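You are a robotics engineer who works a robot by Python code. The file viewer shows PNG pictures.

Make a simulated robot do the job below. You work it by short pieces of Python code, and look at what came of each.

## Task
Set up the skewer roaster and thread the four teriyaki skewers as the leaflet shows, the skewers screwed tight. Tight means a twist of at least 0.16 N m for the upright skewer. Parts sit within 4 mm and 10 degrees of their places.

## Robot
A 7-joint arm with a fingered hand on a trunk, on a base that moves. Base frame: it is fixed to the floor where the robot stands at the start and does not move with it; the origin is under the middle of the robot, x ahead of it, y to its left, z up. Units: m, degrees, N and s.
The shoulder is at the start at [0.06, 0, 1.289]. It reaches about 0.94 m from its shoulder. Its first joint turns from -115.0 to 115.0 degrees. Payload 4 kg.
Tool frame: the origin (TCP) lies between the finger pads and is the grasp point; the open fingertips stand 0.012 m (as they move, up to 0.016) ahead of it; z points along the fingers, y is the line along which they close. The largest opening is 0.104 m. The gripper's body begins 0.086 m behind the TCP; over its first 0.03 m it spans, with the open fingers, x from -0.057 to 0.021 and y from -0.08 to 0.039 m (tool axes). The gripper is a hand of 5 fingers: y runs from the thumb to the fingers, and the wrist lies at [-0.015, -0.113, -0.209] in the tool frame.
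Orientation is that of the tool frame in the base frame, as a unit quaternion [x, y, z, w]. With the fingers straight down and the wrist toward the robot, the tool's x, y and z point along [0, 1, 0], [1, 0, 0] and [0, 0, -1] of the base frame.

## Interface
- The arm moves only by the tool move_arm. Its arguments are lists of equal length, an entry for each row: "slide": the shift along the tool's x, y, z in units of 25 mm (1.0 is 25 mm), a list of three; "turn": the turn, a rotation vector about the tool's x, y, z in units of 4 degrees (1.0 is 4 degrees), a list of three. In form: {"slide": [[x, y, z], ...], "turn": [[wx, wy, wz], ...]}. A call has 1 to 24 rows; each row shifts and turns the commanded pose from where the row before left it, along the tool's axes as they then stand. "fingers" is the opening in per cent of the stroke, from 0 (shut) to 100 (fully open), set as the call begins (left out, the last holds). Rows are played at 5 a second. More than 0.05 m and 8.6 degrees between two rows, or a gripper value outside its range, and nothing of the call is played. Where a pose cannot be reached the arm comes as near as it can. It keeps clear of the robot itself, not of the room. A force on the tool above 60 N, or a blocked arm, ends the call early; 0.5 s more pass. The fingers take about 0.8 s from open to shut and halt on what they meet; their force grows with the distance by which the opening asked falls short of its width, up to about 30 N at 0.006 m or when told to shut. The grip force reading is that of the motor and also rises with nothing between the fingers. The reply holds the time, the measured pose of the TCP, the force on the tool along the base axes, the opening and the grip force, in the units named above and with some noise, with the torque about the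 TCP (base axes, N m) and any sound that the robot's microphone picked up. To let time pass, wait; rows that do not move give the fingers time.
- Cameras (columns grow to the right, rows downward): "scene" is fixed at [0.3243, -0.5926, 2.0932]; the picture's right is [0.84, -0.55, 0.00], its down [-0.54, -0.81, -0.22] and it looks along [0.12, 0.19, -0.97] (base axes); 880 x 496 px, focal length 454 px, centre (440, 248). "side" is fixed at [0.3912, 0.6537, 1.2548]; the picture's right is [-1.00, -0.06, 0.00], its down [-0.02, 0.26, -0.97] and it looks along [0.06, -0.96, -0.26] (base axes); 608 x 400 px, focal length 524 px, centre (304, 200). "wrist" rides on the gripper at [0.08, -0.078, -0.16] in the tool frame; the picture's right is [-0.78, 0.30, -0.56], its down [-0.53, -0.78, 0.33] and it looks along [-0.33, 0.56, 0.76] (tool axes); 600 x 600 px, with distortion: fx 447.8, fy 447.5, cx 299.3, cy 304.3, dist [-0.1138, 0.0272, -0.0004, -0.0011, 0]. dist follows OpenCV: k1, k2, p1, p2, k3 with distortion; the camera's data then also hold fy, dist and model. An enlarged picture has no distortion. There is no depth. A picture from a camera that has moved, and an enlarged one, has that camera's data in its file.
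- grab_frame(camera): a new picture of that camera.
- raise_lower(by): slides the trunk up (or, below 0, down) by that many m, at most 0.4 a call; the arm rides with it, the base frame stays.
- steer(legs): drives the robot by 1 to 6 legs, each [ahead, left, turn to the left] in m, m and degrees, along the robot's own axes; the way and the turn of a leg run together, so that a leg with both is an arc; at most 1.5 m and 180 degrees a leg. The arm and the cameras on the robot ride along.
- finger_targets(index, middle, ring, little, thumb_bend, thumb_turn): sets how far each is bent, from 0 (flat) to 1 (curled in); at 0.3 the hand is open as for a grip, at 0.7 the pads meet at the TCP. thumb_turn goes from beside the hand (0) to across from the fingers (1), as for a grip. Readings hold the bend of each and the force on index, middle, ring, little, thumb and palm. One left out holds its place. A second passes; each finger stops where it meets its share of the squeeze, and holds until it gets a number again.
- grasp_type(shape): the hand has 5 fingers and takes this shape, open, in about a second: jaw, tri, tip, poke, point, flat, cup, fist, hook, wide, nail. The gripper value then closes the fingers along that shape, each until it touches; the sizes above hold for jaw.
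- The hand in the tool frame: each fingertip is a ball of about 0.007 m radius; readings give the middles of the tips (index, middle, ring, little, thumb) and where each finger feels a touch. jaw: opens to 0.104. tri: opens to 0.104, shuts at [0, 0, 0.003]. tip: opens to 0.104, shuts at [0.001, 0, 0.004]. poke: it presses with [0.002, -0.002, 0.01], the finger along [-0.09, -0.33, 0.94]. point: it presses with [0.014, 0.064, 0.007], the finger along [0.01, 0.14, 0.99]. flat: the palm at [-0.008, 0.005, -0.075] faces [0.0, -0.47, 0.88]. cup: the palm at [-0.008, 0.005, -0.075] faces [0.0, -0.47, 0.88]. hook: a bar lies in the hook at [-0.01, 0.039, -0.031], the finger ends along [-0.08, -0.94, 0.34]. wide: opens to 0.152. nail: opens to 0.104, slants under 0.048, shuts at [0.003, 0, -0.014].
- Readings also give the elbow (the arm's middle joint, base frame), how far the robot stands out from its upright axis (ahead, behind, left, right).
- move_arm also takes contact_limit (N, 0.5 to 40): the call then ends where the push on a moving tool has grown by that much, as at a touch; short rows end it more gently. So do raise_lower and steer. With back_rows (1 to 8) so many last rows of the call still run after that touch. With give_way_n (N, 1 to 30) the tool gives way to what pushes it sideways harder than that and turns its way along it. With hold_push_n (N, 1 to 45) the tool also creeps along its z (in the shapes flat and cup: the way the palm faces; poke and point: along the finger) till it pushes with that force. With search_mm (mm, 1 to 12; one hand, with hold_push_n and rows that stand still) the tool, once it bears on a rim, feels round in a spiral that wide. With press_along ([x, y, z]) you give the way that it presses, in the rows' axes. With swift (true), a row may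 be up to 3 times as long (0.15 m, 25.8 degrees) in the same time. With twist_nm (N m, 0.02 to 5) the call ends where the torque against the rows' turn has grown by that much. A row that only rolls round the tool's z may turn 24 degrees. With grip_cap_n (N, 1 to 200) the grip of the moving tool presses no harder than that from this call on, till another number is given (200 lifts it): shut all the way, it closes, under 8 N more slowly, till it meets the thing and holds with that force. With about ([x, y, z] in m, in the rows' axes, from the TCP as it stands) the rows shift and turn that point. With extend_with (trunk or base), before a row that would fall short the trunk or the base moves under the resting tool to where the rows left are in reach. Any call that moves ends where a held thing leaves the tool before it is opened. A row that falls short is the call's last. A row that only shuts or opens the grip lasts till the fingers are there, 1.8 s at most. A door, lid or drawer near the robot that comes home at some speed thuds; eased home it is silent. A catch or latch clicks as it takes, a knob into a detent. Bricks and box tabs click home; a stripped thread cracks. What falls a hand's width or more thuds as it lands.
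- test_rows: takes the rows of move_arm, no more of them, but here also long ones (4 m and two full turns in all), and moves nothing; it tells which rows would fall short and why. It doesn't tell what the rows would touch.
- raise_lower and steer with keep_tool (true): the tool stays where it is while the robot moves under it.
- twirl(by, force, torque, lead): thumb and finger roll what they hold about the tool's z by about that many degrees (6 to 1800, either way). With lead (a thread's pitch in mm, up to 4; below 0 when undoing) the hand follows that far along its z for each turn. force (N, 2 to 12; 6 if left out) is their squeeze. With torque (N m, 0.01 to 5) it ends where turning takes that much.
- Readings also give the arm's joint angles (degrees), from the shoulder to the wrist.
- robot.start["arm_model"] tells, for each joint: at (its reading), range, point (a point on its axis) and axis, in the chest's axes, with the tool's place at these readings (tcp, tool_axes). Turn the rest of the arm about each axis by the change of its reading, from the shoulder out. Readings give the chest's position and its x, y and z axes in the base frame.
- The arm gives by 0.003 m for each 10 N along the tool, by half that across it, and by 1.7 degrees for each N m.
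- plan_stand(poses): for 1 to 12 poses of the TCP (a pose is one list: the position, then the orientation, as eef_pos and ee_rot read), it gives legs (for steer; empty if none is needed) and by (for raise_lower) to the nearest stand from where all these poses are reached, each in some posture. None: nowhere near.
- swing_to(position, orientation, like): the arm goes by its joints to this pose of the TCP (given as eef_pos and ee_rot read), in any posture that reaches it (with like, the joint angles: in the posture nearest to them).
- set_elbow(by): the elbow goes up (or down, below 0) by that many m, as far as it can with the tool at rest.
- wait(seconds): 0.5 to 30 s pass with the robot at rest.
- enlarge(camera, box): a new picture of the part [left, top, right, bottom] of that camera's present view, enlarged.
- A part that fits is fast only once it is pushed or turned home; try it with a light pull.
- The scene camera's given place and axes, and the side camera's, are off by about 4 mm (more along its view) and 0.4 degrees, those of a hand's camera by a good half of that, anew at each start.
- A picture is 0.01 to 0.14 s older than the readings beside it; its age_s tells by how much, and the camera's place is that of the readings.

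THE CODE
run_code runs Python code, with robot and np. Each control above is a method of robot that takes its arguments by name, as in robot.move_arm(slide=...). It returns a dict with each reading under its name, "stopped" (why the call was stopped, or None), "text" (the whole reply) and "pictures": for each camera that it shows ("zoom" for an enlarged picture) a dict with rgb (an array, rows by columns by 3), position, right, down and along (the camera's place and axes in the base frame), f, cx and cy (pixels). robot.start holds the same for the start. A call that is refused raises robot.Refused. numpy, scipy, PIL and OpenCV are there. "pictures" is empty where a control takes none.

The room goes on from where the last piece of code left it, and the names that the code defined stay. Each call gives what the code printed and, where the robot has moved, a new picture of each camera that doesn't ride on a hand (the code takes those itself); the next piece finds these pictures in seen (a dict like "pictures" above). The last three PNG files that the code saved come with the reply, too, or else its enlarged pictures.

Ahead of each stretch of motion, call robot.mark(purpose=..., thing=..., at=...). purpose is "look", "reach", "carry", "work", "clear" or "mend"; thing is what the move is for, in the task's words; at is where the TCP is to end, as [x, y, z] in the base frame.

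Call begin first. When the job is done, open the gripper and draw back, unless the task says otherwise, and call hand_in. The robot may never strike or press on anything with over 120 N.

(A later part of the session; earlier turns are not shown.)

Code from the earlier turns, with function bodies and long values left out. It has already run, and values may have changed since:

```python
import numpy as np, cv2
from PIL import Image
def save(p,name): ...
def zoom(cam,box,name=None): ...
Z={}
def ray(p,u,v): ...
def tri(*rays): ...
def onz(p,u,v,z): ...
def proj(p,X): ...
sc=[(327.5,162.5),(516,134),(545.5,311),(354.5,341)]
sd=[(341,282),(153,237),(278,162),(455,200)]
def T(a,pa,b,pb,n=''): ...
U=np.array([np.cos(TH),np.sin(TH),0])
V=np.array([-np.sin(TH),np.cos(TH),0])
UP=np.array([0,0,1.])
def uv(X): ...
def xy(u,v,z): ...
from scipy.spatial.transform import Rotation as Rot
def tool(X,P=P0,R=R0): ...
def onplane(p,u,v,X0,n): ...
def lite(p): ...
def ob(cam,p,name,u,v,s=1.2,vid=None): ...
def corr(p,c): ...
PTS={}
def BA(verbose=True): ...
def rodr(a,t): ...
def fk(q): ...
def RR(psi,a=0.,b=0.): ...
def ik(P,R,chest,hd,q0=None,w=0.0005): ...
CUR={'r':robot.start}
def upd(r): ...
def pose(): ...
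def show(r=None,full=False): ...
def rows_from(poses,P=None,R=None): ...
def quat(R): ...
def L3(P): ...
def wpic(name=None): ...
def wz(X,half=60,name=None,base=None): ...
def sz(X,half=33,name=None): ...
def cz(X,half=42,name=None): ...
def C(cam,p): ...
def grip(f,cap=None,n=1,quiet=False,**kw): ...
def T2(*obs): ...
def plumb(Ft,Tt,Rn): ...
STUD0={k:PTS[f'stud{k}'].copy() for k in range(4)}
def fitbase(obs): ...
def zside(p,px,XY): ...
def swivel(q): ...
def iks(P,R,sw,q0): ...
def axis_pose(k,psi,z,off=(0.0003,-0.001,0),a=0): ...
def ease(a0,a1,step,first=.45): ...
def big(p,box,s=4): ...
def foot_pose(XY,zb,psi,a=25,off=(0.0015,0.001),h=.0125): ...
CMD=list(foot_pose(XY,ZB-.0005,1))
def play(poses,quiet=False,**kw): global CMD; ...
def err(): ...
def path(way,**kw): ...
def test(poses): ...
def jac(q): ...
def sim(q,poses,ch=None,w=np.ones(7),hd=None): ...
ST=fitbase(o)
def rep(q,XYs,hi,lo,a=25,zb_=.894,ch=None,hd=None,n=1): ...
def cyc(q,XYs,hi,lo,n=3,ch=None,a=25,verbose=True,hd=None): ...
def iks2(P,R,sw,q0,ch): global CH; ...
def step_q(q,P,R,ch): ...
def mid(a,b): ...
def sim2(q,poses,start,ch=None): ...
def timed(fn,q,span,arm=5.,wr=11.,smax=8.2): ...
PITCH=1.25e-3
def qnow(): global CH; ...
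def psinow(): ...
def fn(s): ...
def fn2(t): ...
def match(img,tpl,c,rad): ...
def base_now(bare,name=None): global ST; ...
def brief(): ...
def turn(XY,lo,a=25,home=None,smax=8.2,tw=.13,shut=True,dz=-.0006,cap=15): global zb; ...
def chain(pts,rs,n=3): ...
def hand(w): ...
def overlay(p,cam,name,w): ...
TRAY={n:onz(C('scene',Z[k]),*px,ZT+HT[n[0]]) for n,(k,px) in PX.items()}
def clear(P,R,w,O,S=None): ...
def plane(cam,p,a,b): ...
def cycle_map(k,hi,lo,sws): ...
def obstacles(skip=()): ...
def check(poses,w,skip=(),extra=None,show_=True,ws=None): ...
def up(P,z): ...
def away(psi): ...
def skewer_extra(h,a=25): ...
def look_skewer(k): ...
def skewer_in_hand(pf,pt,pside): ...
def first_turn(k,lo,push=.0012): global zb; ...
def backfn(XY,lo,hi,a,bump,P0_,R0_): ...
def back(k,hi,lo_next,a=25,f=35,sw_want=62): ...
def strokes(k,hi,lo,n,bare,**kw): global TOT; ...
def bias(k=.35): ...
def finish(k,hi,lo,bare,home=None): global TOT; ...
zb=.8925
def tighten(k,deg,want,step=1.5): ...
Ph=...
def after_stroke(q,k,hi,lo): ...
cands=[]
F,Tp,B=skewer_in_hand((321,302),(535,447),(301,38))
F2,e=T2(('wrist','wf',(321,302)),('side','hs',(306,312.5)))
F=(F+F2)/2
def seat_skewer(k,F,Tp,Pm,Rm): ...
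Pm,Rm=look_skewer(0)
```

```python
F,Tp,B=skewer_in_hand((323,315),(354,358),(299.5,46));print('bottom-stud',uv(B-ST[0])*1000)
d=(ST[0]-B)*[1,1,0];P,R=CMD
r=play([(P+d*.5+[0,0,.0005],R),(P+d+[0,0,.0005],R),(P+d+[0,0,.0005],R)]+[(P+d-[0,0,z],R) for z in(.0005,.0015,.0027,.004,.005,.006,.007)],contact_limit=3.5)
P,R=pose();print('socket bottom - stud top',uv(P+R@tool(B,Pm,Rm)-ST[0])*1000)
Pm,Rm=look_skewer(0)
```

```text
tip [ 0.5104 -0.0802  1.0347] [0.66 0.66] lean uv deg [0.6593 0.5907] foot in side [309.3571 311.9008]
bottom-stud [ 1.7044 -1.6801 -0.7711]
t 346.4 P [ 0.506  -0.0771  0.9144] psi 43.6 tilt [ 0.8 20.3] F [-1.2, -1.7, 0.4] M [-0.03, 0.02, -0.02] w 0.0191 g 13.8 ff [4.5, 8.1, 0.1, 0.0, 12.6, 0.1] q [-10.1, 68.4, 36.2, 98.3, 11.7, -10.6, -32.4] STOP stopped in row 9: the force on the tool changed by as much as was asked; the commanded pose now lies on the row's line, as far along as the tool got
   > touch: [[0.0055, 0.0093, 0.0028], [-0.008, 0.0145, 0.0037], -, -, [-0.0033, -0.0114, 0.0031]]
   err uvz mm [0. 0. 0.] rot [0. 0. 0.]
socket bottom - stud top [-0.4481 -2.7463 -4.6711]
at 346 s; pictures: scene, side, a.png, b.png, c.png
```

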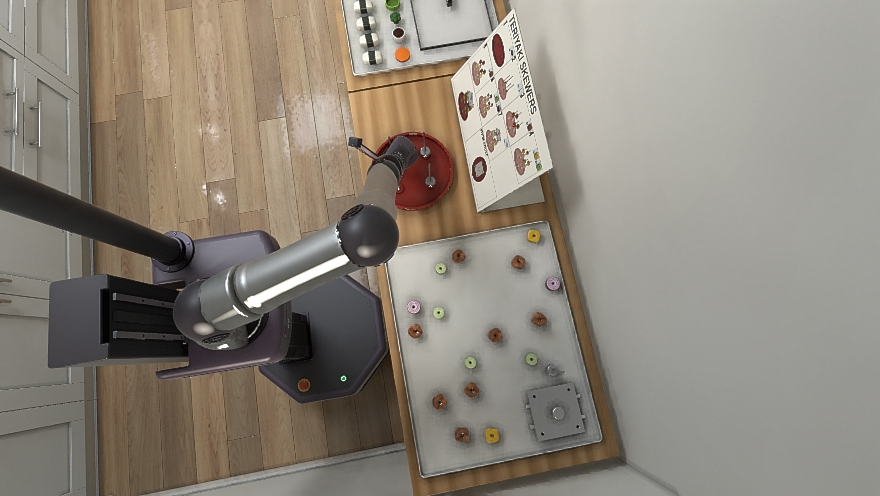

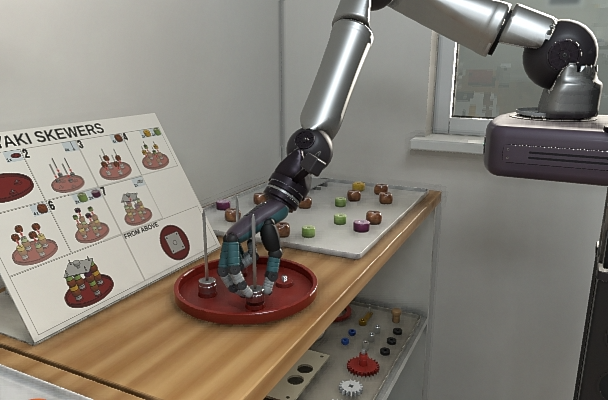

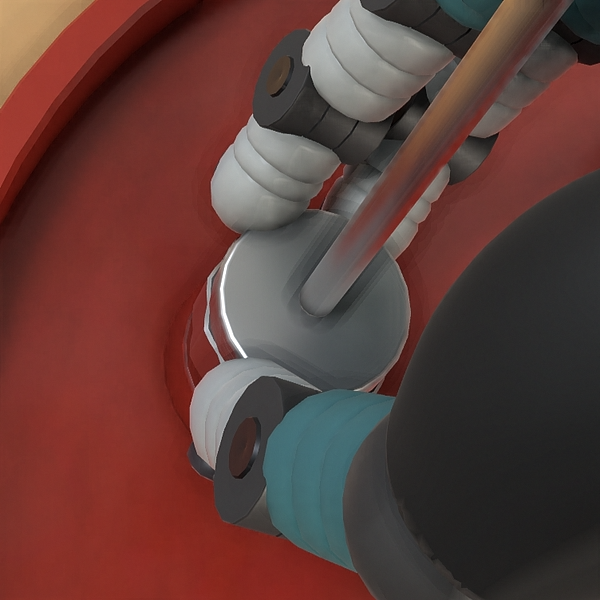

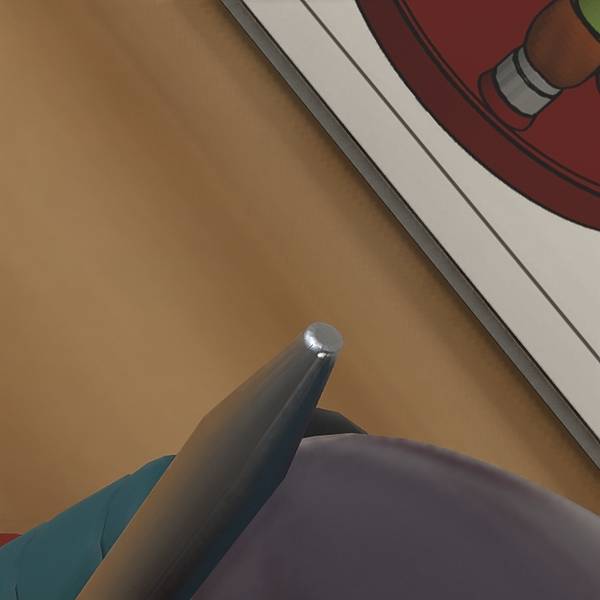

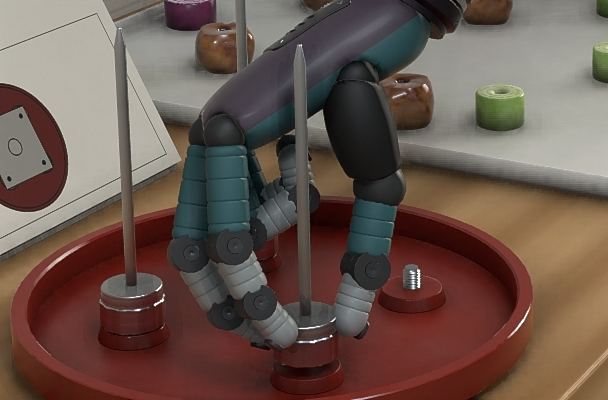

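```python
import glob,os
print([f for f in glob.glob('**/33[67]_zoom*',recursive=True)],os.getcwd())
F,Tp,B=skewer_in_hand((317,301),(323,338),(300,46));print('bottom-stud',uv(B-ST[0])*1000)
TPL={}
for k in range(4):
    for cam,p0,px,(hw,hh,dy) in (('scene',Z['base_scene'],sc[k],(36,38,12)),('side',Z['base_side'],sd[k],(42,30,22))):
        c=np.round(np.array(px)+[0,dy]).astype(int);TPL[cam,k]=(p0['rgb'][c[1]-hh:c[1]+hh+1,c[0]-hw:c[0]+hw+1],c,STUD0[k].copy())
def add_tpl(k,imgs):
    for cam,p0,(hw,hh,dy) in (('scene',Z['base_scene'],(36,42,5)),('side',Z['base_side'],(44,42,5))):
        if cam not in imgs: continue
        c=np.round(proj(C(cam,p0),ST[k])+[0,dy]).astype(int);TPL[cam,k]=(imgs[cam][c[1]-hh:c[1]+hh+1,c[0]-hw:c[0]+hw+1].copy(),c,ST[k].copy())
fs=glob.glob('**/336_zoom.png',recursive=True)+glob.glob('../**/336_zoom.png',recursive=True)
imgs={'scene':np.array(Image.open(fs[0]).convert('RGB')),'side':np.array(Image.open(fs[0].replace('336','337')).convert('RGB'))}
add_tpl(1,imgs);add_tpl(2,imgs)
LAST={}
def base_now(ks=range(4),name=None):
    global ST
    pp={'scene':zoom('scene',[338,130,485,213],name),'side':zoom('side',[170,225,325,327])};o={};LAST.update({c:p['rgb'] for c,p in pp.items()})
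    for k in ks:
        rs=[]
        for cam,p in pp.items():
            tpl,c,X0=TPL[cam,k];m,s=match(p['rgb'],tpl,c,35)
            if s>.9: rs.append((cam,ray(C(cam,p),*(proj(C(cam,p),X0)+m-c))))
        if len(rs)==2: o[k]=tri(rs[0][1],rs[1][1])[0]
        elif len(rs)==1: oo,d=rs[0][1];o[k]=oo+d*(STUD0[k][2]-oo[2])/d[2]
        print(k,''.join(x[0][1] for x in rs),end='; ')
    if len(o)>=2: ST=fitbase(o)
    else: print()
    return o
base_now([1,2,3])
STACK={1:[],2:[],0:[]}
r=first_turn(0,-112);TOT=43.6-psinow()
base_now([1,2,3],'a.png')
```

```text
['pics/337_zoom.png', 'pics/336_zoom.json', 'pics/337_zoom.json', 'pics/336_zoom.png'] /workdir/runs/start0
tip [ 0.5076 -0.0787  1.0315] [0.26 0.26] lean uv deg [0.0831 0.2802] foot in side [307.0433 313.9279]
bottom-stud [-0.1552 -0.6966 -3.9962]
1 ci; 2 ; 3 i; base shift uv mm [ 3.5 -0.3] turn 0.24 res [0.01, 0.01]
21 rows; clear [(6, 'rod0'), (6, 'rod0'), (6, 'rod0'), (6, 'rod0'), (6, 'rod0'), (6, 'rod0'), (6, 'rod0'), (6, 'rod0'), (6, 'rod0'), (6, 'rod0'), (6, 'rod0'), (6, 'rod0'), (6, 'rod0'), (6, 'rod0'), (6, 'rod0'), (6, 'rod0'), (6, 'rod0'), (6, 'rod0'), (6, 'rod0'), (6, 'rod0'), (6, 'rod0')] min 6.0 rod0 
  q end [ -43.   88.   46.   45.  116. -101.   18.] sw 47 maxstep [3. 2. 1. 5. 7. 7. 3.] margin 14.0 elbow zmin 1.27
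turn t 351.2 psi -112 F [0.1, -6.2, 3.8] Mz 0.02 err [3.4 0.9 1.6] q [ -44.   88.   44.   43.  117. -102.   17.] sw 45 elbow z 1.2734  
1 ci; 2 c; 3 c; base shift uv mm [ 3.5 -0.3] turn 0.25 res [0.01, 0.02, 0.02]
at 351 s; pictures: scene, side, a.png
```

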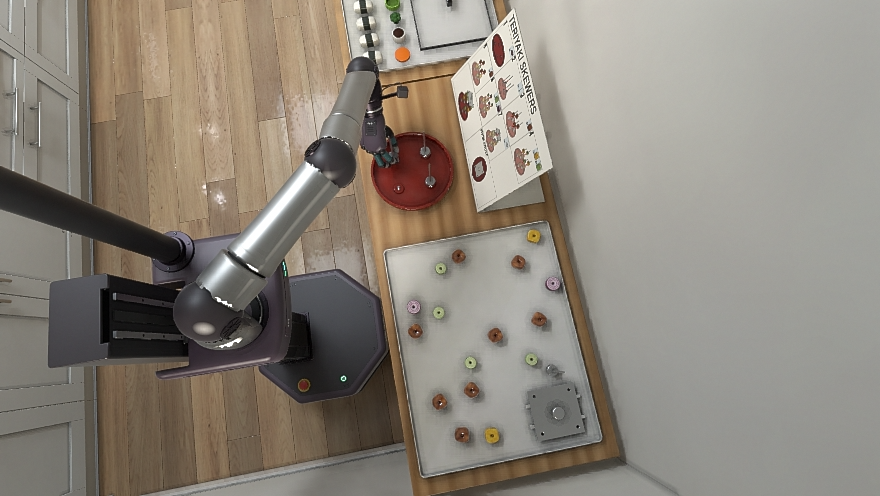

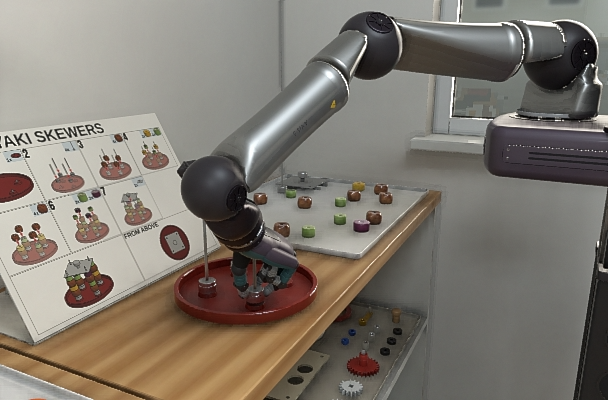

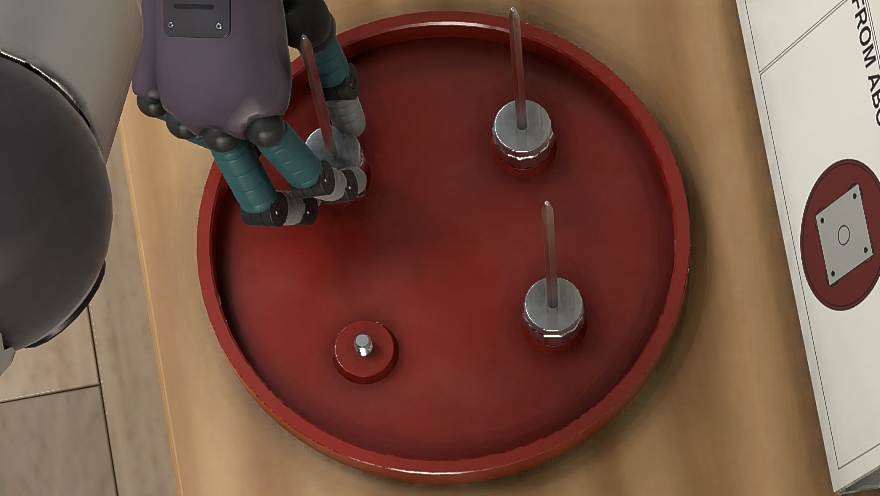

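```python
def strokes(k,hi,lo,n,bare,sw=62,home=None,**kw):
    global TOT
    for i in range(n):
        r=back(k,hi,lo,sw_want=sw)
        if r['stopped']: return r
        r=turn(ST[k][:2].copy(),lo,home=home if i==0 else None,**kw);TOT+=hi-psinow()
        o=base_now(bare)
        if r['stopped']: return r
        if np.linalg.norm(np.mean([ST[j]-STUD0[j] for j in range(4)],0))>.006: print('base moved');return r
    return r
r=strokes(0,46,-120,7,[1,2,3],sw=45,home=ST[0]+(STUD0[0]-ST[0])*.7);print(TOT,zb)
Z['hs']=sz(ST[0]+[0,0,.01],33,'a.png')
```

```text
back 21 bump 0 clr 7 t 357.5 psi 46 F [0.7, 0.4, -0.3] Mz -0.03 err [ 0.6  0.5 -0.2] q [ -6.  72.  39.  96. -11.  -7. -15.] sw 40 elbow z 1.3625  
turn 24 t 364.2 psi -120 F [-3.5, -5.4, 2.1] Mz 0.05 err [-2.  -0.3 -0.2] q [ -47.   91.   42.   36.  120. -105.   23.] sw 44 elbow z 1.2546  
1 ; 2 ; 3 c; 
back 22 bump 0 clr 13 t 370.8 psi 46 F [-0.2, 0.0, 0.1] Mz 0.04 err [ 0.1  1.2 -0.5] q [ -6.  72.  38.  96. -12.  -7. -13.] sw 39 elbow z 1.3631  
turn 24 t 377.9 psi -120 F [-0.6, 8.9, 0.8] Mz 0.12 err [-4.7  3.   1.3] q [ -48.   90.   40.   36.  122. -105.   22.] sw 41 elbow z 1.2584  
1 i; 2 ; 3 c; base shift uv mm [4.2 6.1] turn -3.07 res [0.06, 0.06]
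base moved
486.91075467637864 0.8960092521643886
at 378 s; pictures: scene, side, a.png
```

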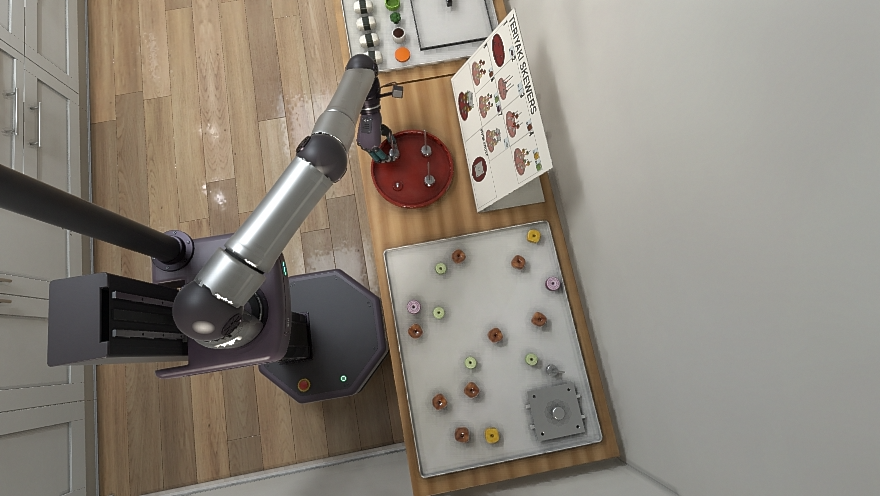

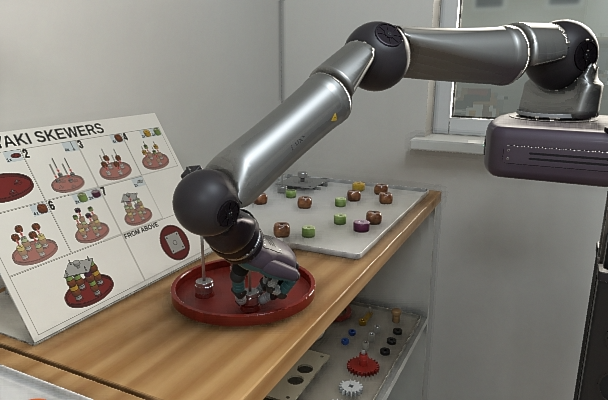

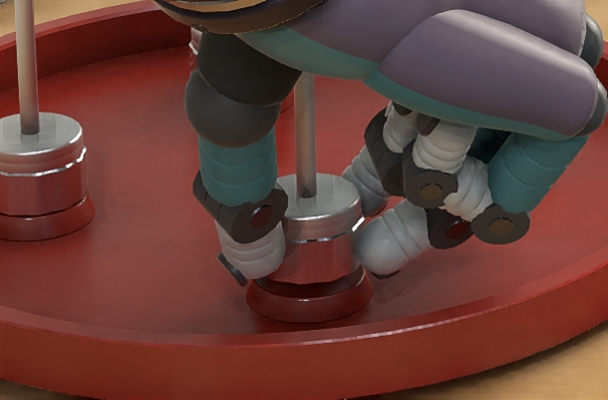

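```python
def foot_pose(XY,zb,psi,a=25,off=(-0.0006,0.0005),h=.0125):
    Rv=RR(psi); return np.array([XY[0],XY[1],zb+h])-Rv[:,0]*off[0]-Rv[:,1]*off[1],RR(psi,a)
def base_now(ks=range(4),name=None,thr=.82):
    global ST
    pp={'scene':zoom('scene',[338,130,485,213],name),'side':zoom('side',[170,225,325,327])};o={};LAST.update({c:p['rgb'] for c,p in pp.items()})
    for k in ks:
        rs=[]
        for cam,p in pp.items():
            tpl,c,X0=TPL[cam,k];m,s=match(p['rgb'],tpl,c,40)
            if s>(thr if cam=='scene' else .88): rs.append((cam,ray(C(cam,p),*(proj(C(cam,p),X0)+m-c))))
        if len(rs)==2: o[k]=tri(rs[0][1],rs[1][1])[0]
        elif len(rs)==1: oo,d=rs[0][1];o[k]=oo+d*(STUD0[k][2]-oo[2])/d[2]
        print(k,''.join(x[0][1] for x in rs),end='; ')
    if len(o)>=2:
        S=fitbase(o)
        if max(np.linalg.norm(S[k][:2]-o[k][:2]) for k in o)<.0008: ST=S
        else: print('inconsistent');return {}
    else: print()
    return o
base_now([1,2,3]);print(uv(ST[0]-STUD0[0]),CUR['r']['touch'])
robot.mark(purpose='mend',thing='skewer',at=L3(foot_pose(ST[0],zb,46)[0]))
r=play(path([foot_pose(ST[0],zb,-120)],vmax=.005,v0=.005,v1=.004),fingers=40);bias()
r=back(0,46,-115,sw_want=45,f=37)
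base_now([1,2,3]);Z['wf']=wz(pose()[0],110,'a.png');print(proj(C('wrist',Z['wf']),up(ST[0],zb+.017)))
```

```text
1 ci; 2 c; 3 c; base shift uv mm [4.2 6. ] turn -3.08 res [0.02, 0.05, 0.05]
[0.0067 0.0084 0.    ] [[0.0075, 0.0062, 0.0037], [-0.0056, 0.0033, 0.0102], None, None, [0.0001, -0.0204, 0.0039]]
t 378.9 P [ 0.5127 -0.071   0.9091] psi -119.9 tilt [-0.1 25.1] F [0.4, 0.6, -0.1] M [-0.06, 0.02, -0.01] w 0.0455 g 0.0 ff [0.0, 0.0, 0.1, 0.0, 0.0, 0.1] q [-49.2, 92.0, 39.6, 31.7, 121.7, -106.0, 20.5]  
   err uvz mm [-2.6  0.   0.6] rot [-0.11  0.04  0.08]
back 22 bump 0 clr 12 t 384.9 psi 46 F [0.0, 0.3, -0.6] Mz -0.04 err [0.1 0.7 0.4] q [ -7.  73.  38.  94. -14.  -6. -11.] sw 39 elbow z 1.3632  
1 c; 2 ; 3 ; 
[311.0855 294.7683]
at 385 s; pictures: scene, side, a.png
```

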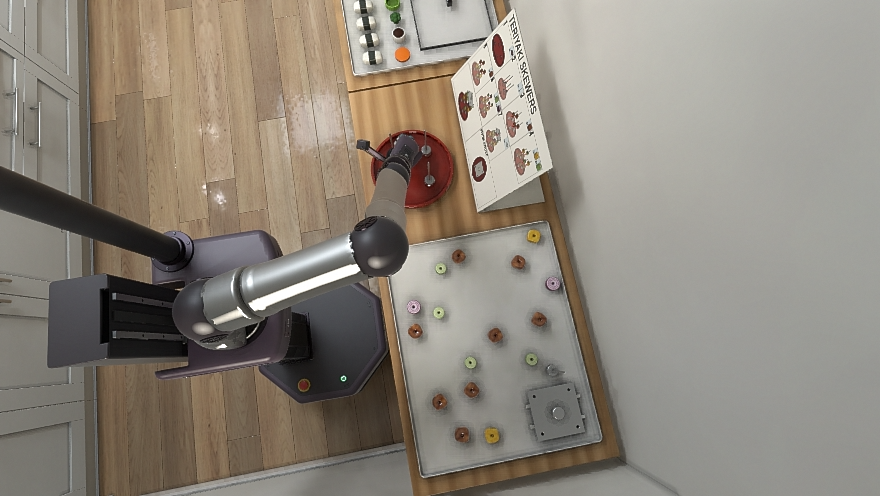

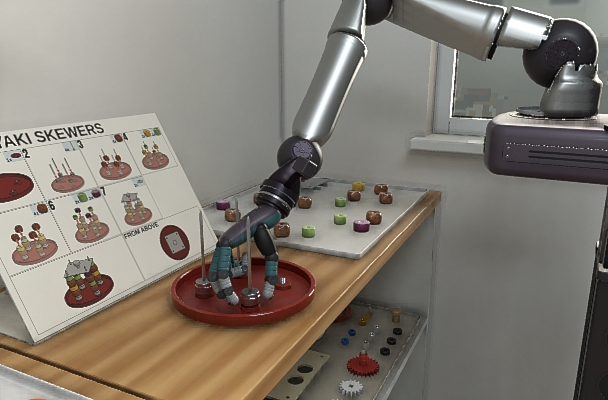

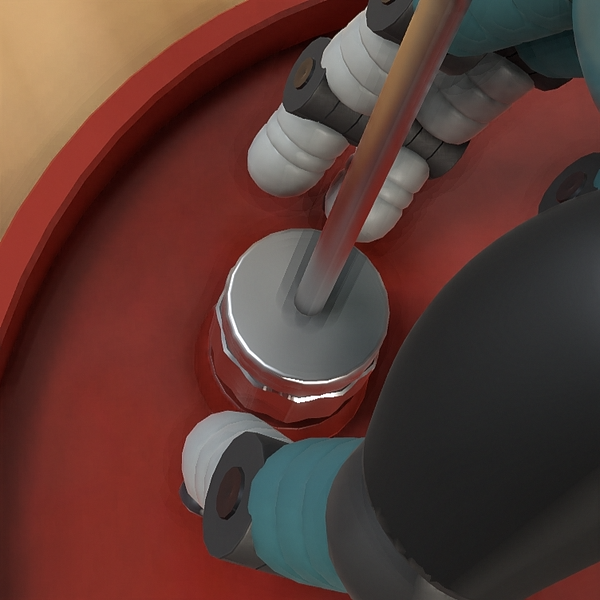

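```python
def turn(XY,lo,a=25,home=None,smax=8.2,tw=.13,shut=True,dz=-.0006,cap=16,over=.004):
    global zb
    hi=np.degrees(np.arctan2(CMD[1][:,1]@V,CMD[1][:,1]@U));poses=[tuple(CMD)];c=XY
    if home is not None:
        d=home[:2]-XY;un=d/np.linalg.norm(d);n=max(2,int(np.ceil((np.linalg.norm(d)+over)/.004)))
        poses+=[foot_pose(XY+(d+un*over)*(i+1)/n,zb,hi,a) for i in range(n)]+[foot_pose(XY+d+un*over,zb,hi,a)];c=XY+d
    else: un=np.zeros(2)
    fn=lambda s:foot_pose(c+un*over*max(0,1-s*10),zb+dz*min(1,s*5)-PITCH*(hi-lo)*s/360,hi+(lo-hi)*s,a)
    ss,qs=timed(fn,qnow(),hi-lo,smax=smax);rows=[fn(s) for s in ss]
    if home is not None: play(poses,quiet=True,fingers=0,grip_cap_n=20);poses=[]
    r=play(poses+rows,twist_nm=tw,quiet=True,fingers=0,grip_cap_n=cap)
    zb-=PITCH*(hi-psinow())/360
    print('turn',len(ss),end=' ');brief();return r
robot.mark(purpose='work',thing='skewer',at=L3(foot_pose(STUD0[0],zb,-115)[0]))
r=turn(ST[0][:2]-V[:2]*.0005,-115,home=STUD0[0]);TOT+=46-psinow();print(r['touch'])
base_now([1,2,3],'a.png');print(uv(ST[0]-STUD0[0]))
```

```text
turn 23 t 392.0 psi -115 F [1.4, -8.2, 6.2] Mz 0.08 err [ 1.2 -1.9 -1.7] q [ -47.   89.   39.   41.  120. -102.   21.] sw 40 elbow z 1.2668  
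[[0.0054, 0.0104, 0.0021], [-0.0091, 0.0172, 0.0036], None, None, [-0.0023, -0.0087, 0.0002]]
1 ci; 2 c; 3 c; base shift uv mm [-4.5 -0.2] turn 2.27 res [0.06, 0.03, 0.06]
[-0.0062 -0.002   0.    ]
at 392 s; pictures: scene, side, a.png
```

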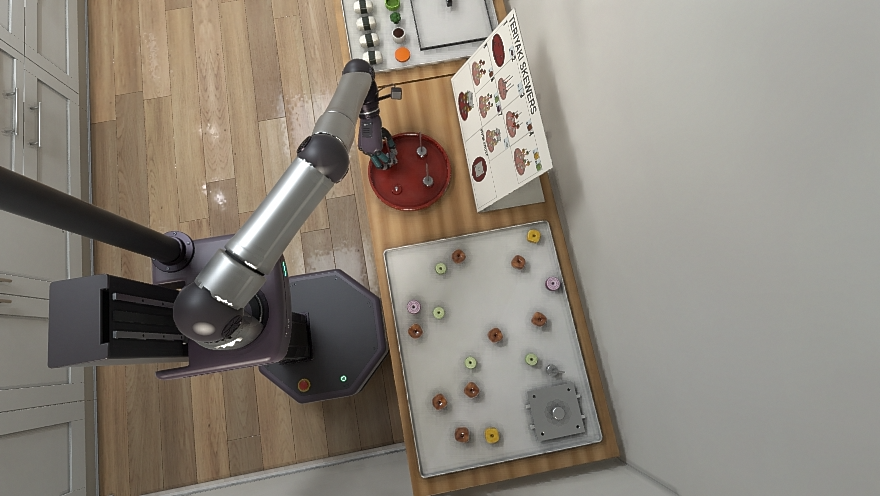

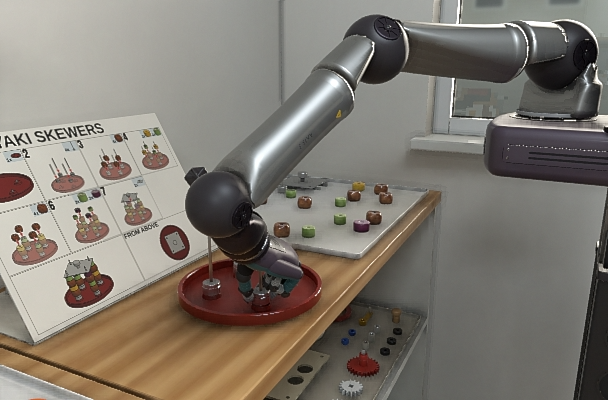

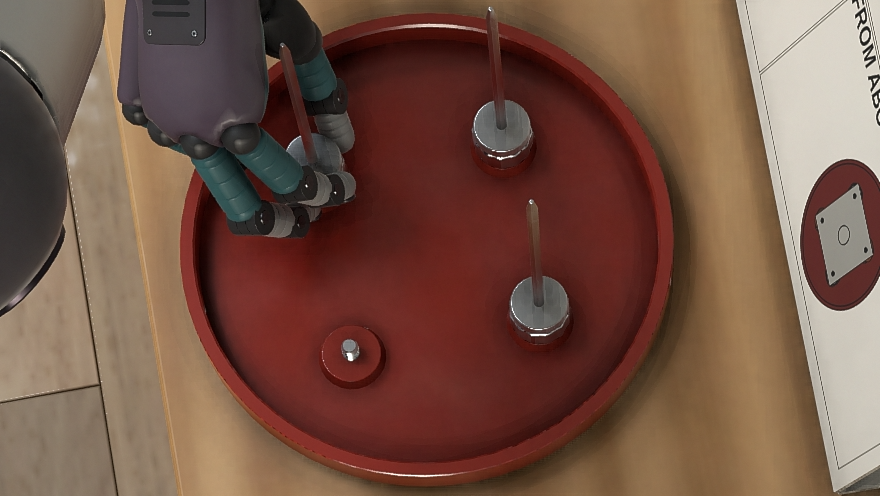

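```python
def foot_pose(XY,zb,psi,a=25,off=(0.002,0.0008),h=.0122):
    Rv=RR(psi); return np.array([XY[0],XY[1],zb+h])-Rv[:,0]*off[0]-Rv[:,1]*off[1],RR(psi,a)
robot.mark(purpose='mend',thing='skewer',at=L3(foot_pose(ST[0],zb,46)[0]))
r=play([tuple(CMD)]+path([foot_pose(ST[0],zb,-115)],vmax=.005,v0=.005,v1=.004),fingers=42);bias()
base_now([1,2,3])
robot.mark(purpose='work',thing='skewer',at=L3(foot_pose(ST[0],zb,-108)[0]))
for i in range(2):
    r=back(0,46,-108,sw_want=45,f=36)
    r=turn(ST[0][:2].copy(),-108,cap=11,tw=.1);TOT+=46-psinow();print(r['touch'],r['finger forces'])
    o=base_now([1,2,3],'a.png')
    if r['stopped'] or len(o)<2: break
print(TOT)
```

```text
t 395.5 P [ 0.496  -0.0733  0.9051] psi -115.2 tilt [-0.1 25. ] F [-0.3, 0.1, 0.0] M [0.02, 0.01, -0.02] w 0.0439 g 0.0 ff [0.0, 0.0, 0.1, 0.0, 0.0, 0.1] q [-47.2, 88.4, 39.5, 42.7, 120.6, -101.7, 22.5]  
   err uvz mm [-1.8  0.1 -2.6] rot [-0.06  0.13 -0.21]
1 ci; 2 c; 3 c; base shift uv mm [-4.5 -0.2] turn 2.27 res [0.07, 0.03, 0.07]
back 21 bump 0 clr 12 t 400.6 psi 46 F [0.2, 0.0, -0.2] Mz 0.0 err [ 1.1 -0.6 -0.2] q [ -6.  72.  38.  98. -17.  -9.  -9.] sw 39 elbow z 1.3658  
turn 21 t 406.4 psi -108 F [0.5, -1.6, 3.3] Mz 0.03 err [-1.   0.1  2.8] q [-47.  85.  37.  49. 119. -98.  20.] sw 38 elbow z 1.2835  
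[[0.0061, 0.0143, 0.0039], [-0.0064, 0.0129, 0.0071], None, None, [0.0003, -0.0127, 0.003]] [6.3, 5.6, 0.0, 0.0, 9.3, 0.0]
1 ci; 2 c; 3 c; base shift uv mm [-4.5 -0.2] turn 2.28 res [0.07, 0.02, 0.07]
back 20 bump -3 clr 12 t 411.8 psi 46 F [1.0, 0.5, -0.4] Mz 0.03 err [ 0.4 -0.3  0.4] q [ -6.  72.  38.  98. -14.  -9. -11.] sw 39 elbow z 1.3669  
turn 21 t 417.5 psi -108 F [2.1, -1.8, 2.0] Mz 0.01 err [-0.4  0.4 -0.4] q [-46.  86.  39.  49. 117. -99.  20.] sw 41 elbow z 1.2813  
[[0.0064, 0.014, 0.0037], [-0.0057, 0.0129, 0.0061], None, None, [0.0011, -0.0137, 0.0028]] [6.8, 5.7, 0.0, 0.1, 10.6, 0.0]
1 ci; 2 c; 3 c; base shift uv mm [-4.5 -0.2] turn 2.29 res [0.06, 0.02, 0.06]
955.5068276805449
at 417 s; pictures: scene, side, a.png
```

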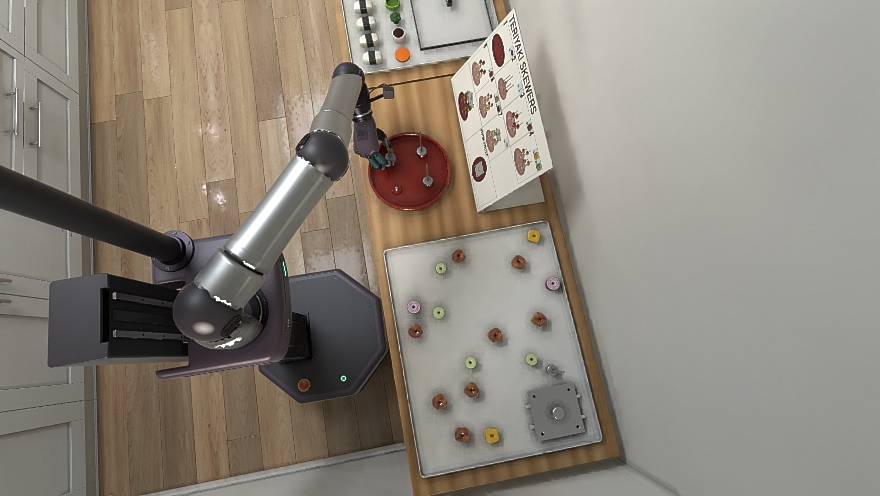

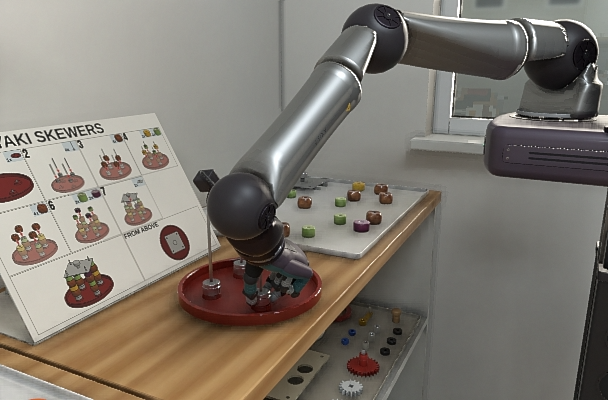

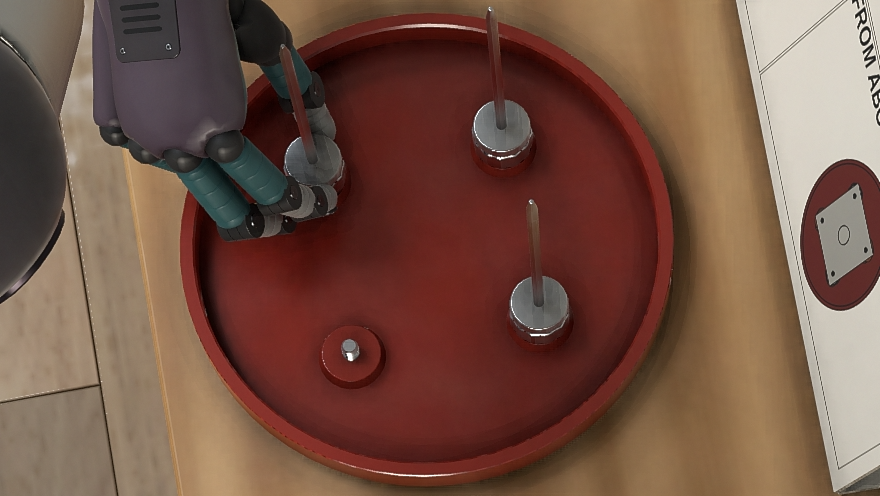

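```python
def run_down(k,hi,lo,marks,sw,nmax=12):
    global TOT
    for i in range(nmax):
        near=TOT+(hi-lo)>1370
        r=back(k,hi,lo,sw_want=sw,f=36)
        if r['stopped']: return r
        r=turn(ST[k][:2].copy(),lo,cap=15 if near else 11,tw=.1,smax=7 if near else 8.2);TOT+=hi-psinow()
        old=ST[k].copy();o=base_now(marks,'a.png')
        if r['stopped'] or np.linalg.norm(ST[k]-old)>.002 or r['moment'][2]>.085 or np.linalg.norm(r['ft_force'][:2])>7.5 or TOT>1650: return r
r=run_down(0,46,-108,[1,2,3],45);print(TOT);show()
Z['hs']=sz(ST[0]+[0,0,.01],33,'b.png')
```

```text
back 20 bump 0 clr 12 t 423.1 psi 46 F [-0.6, -1.2, 0.3] Mz 0.01 err [-0.2  0.6 -0.2] q [ -6.  72.  37.  98. -16.  -9.  -9.] sw 38 elbow z 1.3683  
turn 21 t 428.9 psi -108 F [7.0, -0.7, 0.4] Mz 0.02 err [-0.3 -1.  -0.6] q [-47.  86.  38.  49. 118. -98.  20.] sw 39 elbow z 1.2812  
1 ci; 2 c; 3 c; base shift uv mm [-4.5 -0.2] turn 2.31 res [0.06, 0.03, 0.06]
back 20 bump -3 clr 11 t 435.3 psi 46 F [0.3, -0.5, 0.1] Mz 0.0 err [-0.5 -0.5 -0.2] q [ -6.  72.  38.  98. -14.  -9. -11.] sw 39 elbow z 1.3644  
turn 21 t 441.0 psi -108 F [3.8, -1.3, -0.2] Mz -0.01 err [-0.3  0.  -1.4] q [-46.  87.  39.  48. 117. -99.  21.] sw 41 elbow z 1.2808  
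1 ci; 2 c; 3 c; base shift uv mm [-4.6 -0.2] turn 2.32 res [0.06, 0.03, 0.06]
back 20 bump 0 clr 11 t 446.3 psi 46 F [-1.1, -0.4, -0.5] Mz 0.0 err [-0.2 -0.5 -0.4] q [ -6.  72.  37.  98. -17.  -9.  -8.] sw 38 elbow z 1.3682  
turn 24 t 453.0 psi -108 F [-1.0, -3.6, 1.3] Mz 0.03 err [-0.4  0.4  0.5] q [-47.  87.  38.  48. 118. -98.  20.] sw 40 elbow z 1.2809  
1 ci; 2 c; 3 c; base shift uv mm [-4.6 -0.2] turn 2.32 res [0.06, 0.03, 0.06]
back 20 bump -3 clr 11 t 458.9 psi 46 F [-1.3, -0.2, 0.9] Mz 0.01 err [ 1.2 -0.3 -0.8] q [ -6.  73.  38.  98. -15.  -9. -12.] sw 39 elbow z 1.3602  
turn 24 t 462.6 psi -14 F [0.8, -1.2, -0.5] Mz 0.09 err [0. 0. 0.] q [-34.  66.  27. 104.  52. -51.   2.] sw 27 elbow z 1.4002 stopped in row 12: the torque grew by the amount asked; the commanded pose is now the measured one 
1 ci; 2 c; 3 ; base shift uv mm [-4.6 -0.3] turn 2.37 res [0.02, 0.02]
1478.753897331005
t 462.6 P [ 0.496  -0.0772  0.9033] psi -14.3 tilt [ 0.1 24.9] F [0.8, -1.2, -0.5] M [-0.08, -0.06, 0.09] w 0.0203 g 14.6 ff [7.4, 7.0, 0.0, 0.0, 12.5, 0.0] q [-33.9, 66.4, 27.0, 104.0, 52.2, -51.2, 1.9] STOP stopped in row 12: the torque grew by the amount asked; the commanded pose is now the measured one
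   > touch: [[0.007, 0.0127, 0.0034], [-0.0066, 0.0132, 0.007], -, -, [-0.0006, -0.0138, 0.0033]]
at 463 s; pictures: scene, side, a.png, b.png
```

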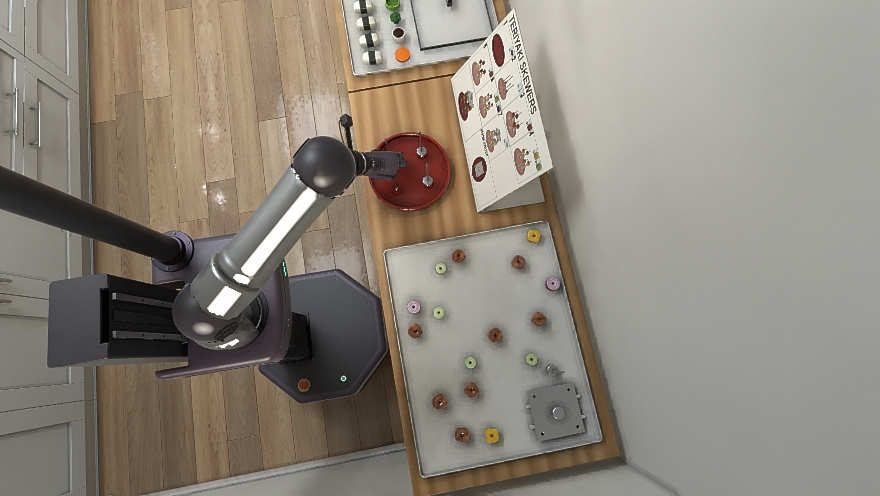

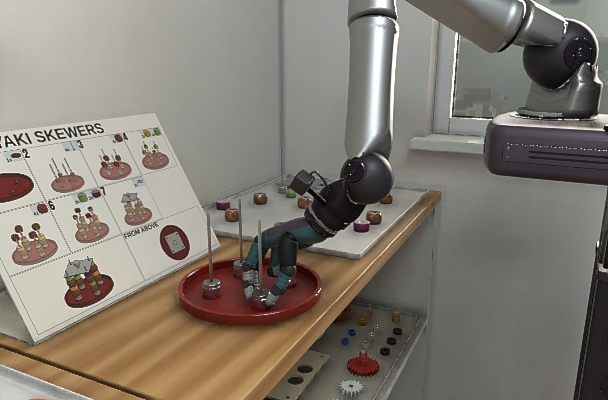

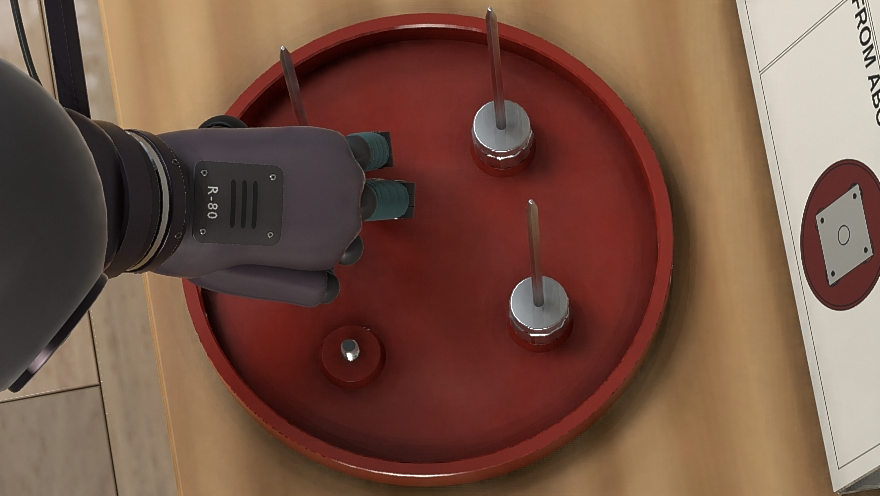

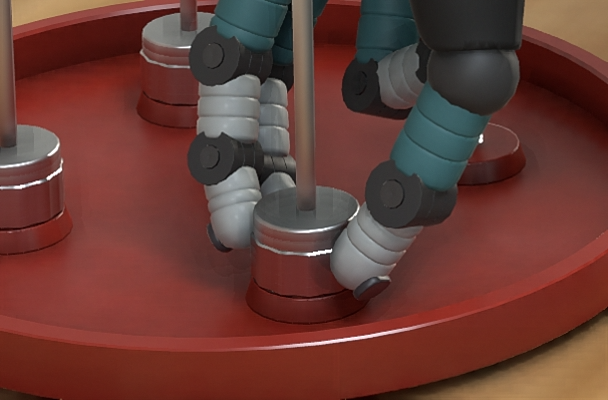

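```python
r=grip(0,cap=28,n=2);print(r['fingertips'])
r=tighten(0,19.5,.235)
base_now([1,2,3]);Z['wf']=wz(pose()[0],110,'a.png')
```

```text
t 463.3 P [ 0.4958 -0.0769  0.9035] psi -14.4 tilt [-0.  24.8] F [0.0, -2.0, -0.3] M [-0.07, 0.01, 0.07] w 0.0172 g 28.5 ff [15.9, 18.6, 0.0, 0.0, 26.9, 0.0] q [-33.9, 66.4, 26.9, 104.0, 52.4, -51.2, 1.8]  
   > mean force: [0.65, -1.84, -0.08]
   > touch: [[0.0075, 0.0134, 0.0033], [-0.004, 0.0144, 0.006], -, -, [0.0012, -0.0131, 0.0027]]
[[0.0087, 0.0167, 0.0036], [-0.0069, 0.0174, 0.0045], [-0.025, -0.0036, -0.0646], [-0.0372, -0.0044, -0.0694], [0.0, -0.0172, 0.0032]]
tighten from 0.07 t 465.8 psi -22 F [0.5, -1.5, -0.6] Mz 0.22 err [0. 0. 0.] q [-36.  67.  28. 102.  60. -55.   2.] sw 28 elbow z 1.3912 stopped in row 7: the torque grew by the amount asked; the commanded pose is now the measured one 
[-0.16, -0.05, 0.2] [-0.59, -2.89, -0.12] [17.2, 16.5, 0.0, 0.0, 26.6, 0.0] [[0.007, 0.0125, 0.0032], [-0.006, 0.0128, 0.0093], None, None, [0.0023, -0.0129, 0.0024]]
1 ci; 2 c; 3 ; base shift uv mm [-4.6 -0.3] turn 2.36 res [0.02, 0.02]
at 466 s; pictures: scene, side, a.png
```

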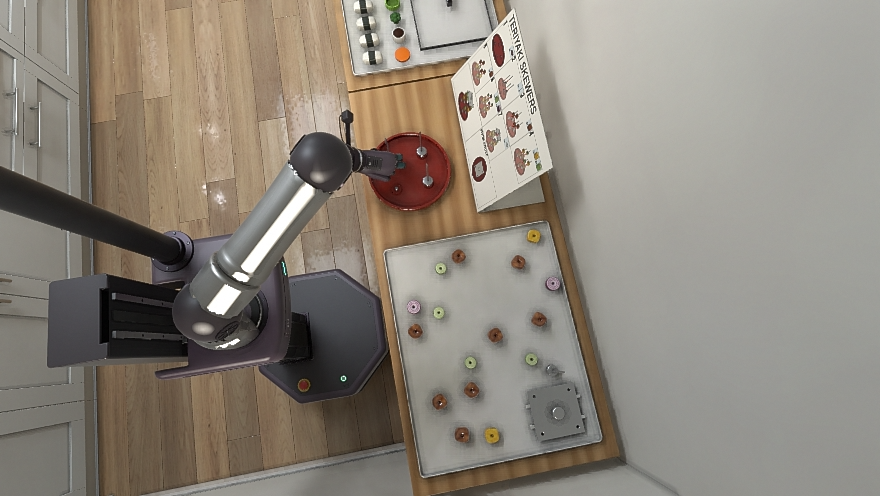

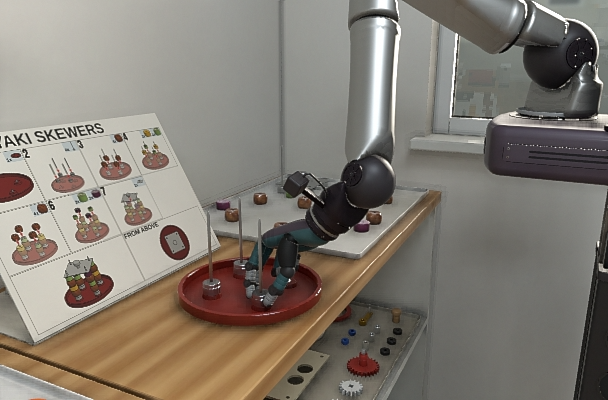

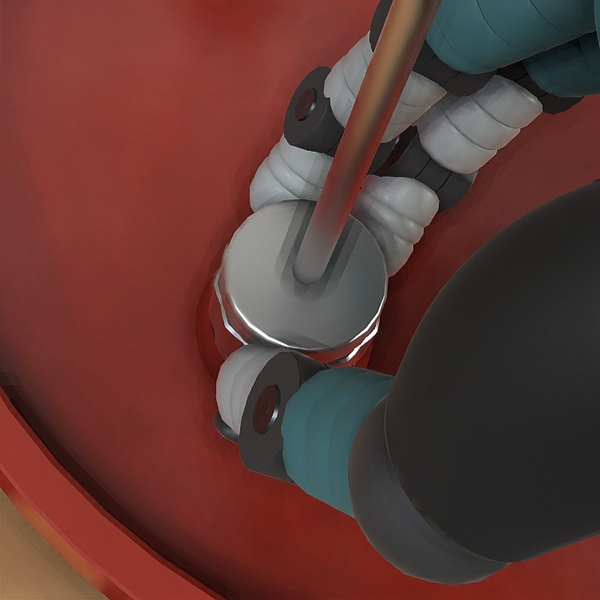

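```python
CMD[0]=CMD[0]-UP*.0007   # lets the next rows rise by 0.7 mm
P,R=CMD[0]+UP*.0007,CMD[1].copy();c=ST[0]
poses=[]
for i in range(1,7):
    Rz=Rot.from_euler('z',-1.3*i,degrees=True).as_matrix();poses.append((c+Rz@(P-c),Rz@R))
r=play(poses,twist_nm=.06)
r=upd(robot.wait(seconds=.5));print(r['moment'],r['mean force'],r['finger forces'],r['touch'])
base_now([1,2,3]);Z['wf2']=wz(pose()[0],110,'a.png')
```

```text
t 467.7 P [ 0.4967 -0.0782  0.9043] psi -25.5 tilt [-0.3 24.8] F [1.1, -0.5, 0.1] M [-0.14, -0.02, 0.21] w 0.0168 g 28.0 ff [17.2, 16.3, 0.0, 0.0, 26.9, 0.0] q [-36.8, 67.8, 28.6, 100.6, 64.0, -57.4, 2.8] STOP stopped in row 5: the torque grew by the amount asked; the commanded pose is now the measured one
   > touch: [[0.007, 0.013, 0.003], [-0.0061, 0.0132, 0.0073], -, -, [0.0004, -0.0126, 0.0023]]
   err uvz mm [0. 0. 0.] rot [0. 0. 0.]
[-0.08, -0.07, 0.25] [0.61, -0.97, 0.61] [17.2, 16.1, 0.0, 0.1, 26.8, 0.0] [[0.0079, 0.0127, 0.0025], [-0.0053, 0.0143, 0.008], None, None, [0.0008, -0.0132, 0.0029]]
1 ci; 2 c; 3 ; base shift uv mm [-4.6 -0.3] turn 2.36 res [0.02, 0.02]
at 468 s; pictures: scene, side, a.png
```

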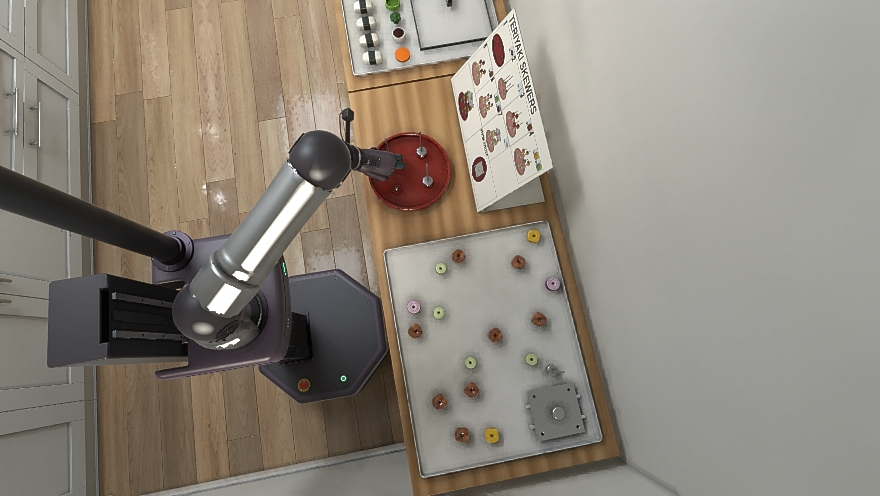

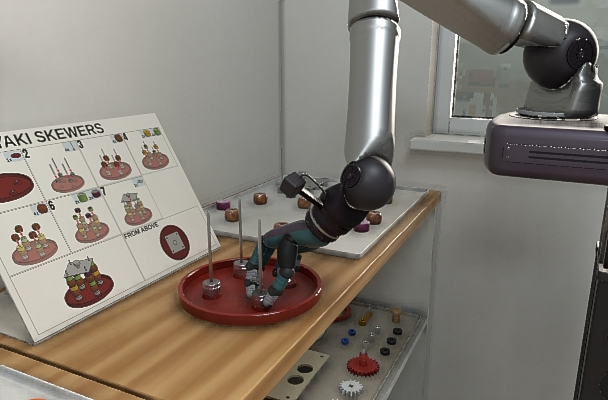

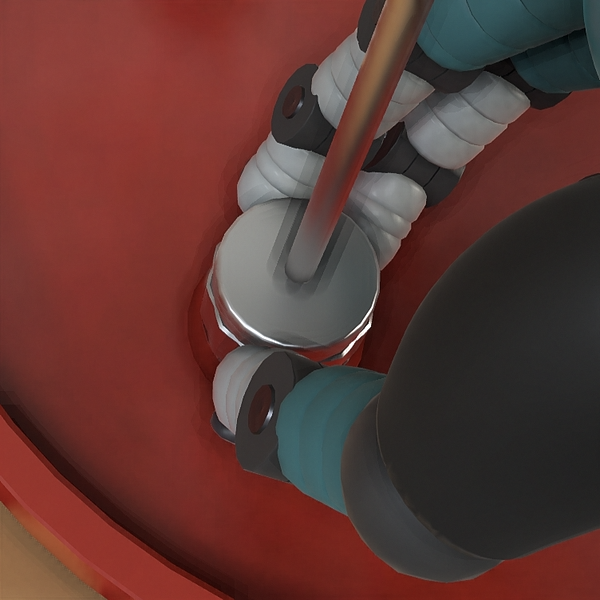

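```python
d=STUD0[0]-ST[0];un=d/np.linalg.norm(d);P,R=CMD
robot.mark(purpose='mend',thing='roaster base',at=L3(P+d))
r=play(path([(P+d+un*.0022,R)],vmax=.003,v0=.002,v1=.002))
base_now([1,2,3],'a.png')
P,R=CMD;psi=psinow()
O=obstacles(('s4','lid'))
# lid as a square plate
H3=[PTS['h0'],PTS['h1'],PTS['h2']];print([uv(h) for h in H3],uv(TRAY['s4']))
```

```text
t 469.4 P [ 0.5026 -0.0767  0.9037] psi -25.5 tilt [-0.1 24.7] F [-6.6, -0.8, 0.6] M [-0.09, 0.01, 0.2] w 0.0166 g 28.3 ff [15.5, 15.9, 0.1, 0.0, 29.3, 0.0] q [-36.5, 68.0, 28.5, 99.5, 64.2, -56.6, 1.6]  
   > touch: [[0.007, 0.0124, 0.0031], [-0.005, 0.0138, 0.0092], -, -, [0.0014, -0.0146, 0.0032]]
   err uvz mm [-3.7  0.9 -0.6] rot [0.07 0.14 0.03]
1 ci; 2 c; 3 ; base shift uv mm [-2.2  1.6] turn 0.46 res [0.04, 0.04]
[array([ 0.7521, -0.562 ,  0.8969]), array([ 0.7541, -0.652 ,  0.8965]), array([ 0.8442, -0.6503,  0.8965])] [ 0.8112 -0.5068  0.9006]
at 469 s; pictures: scene, side, a.png
```

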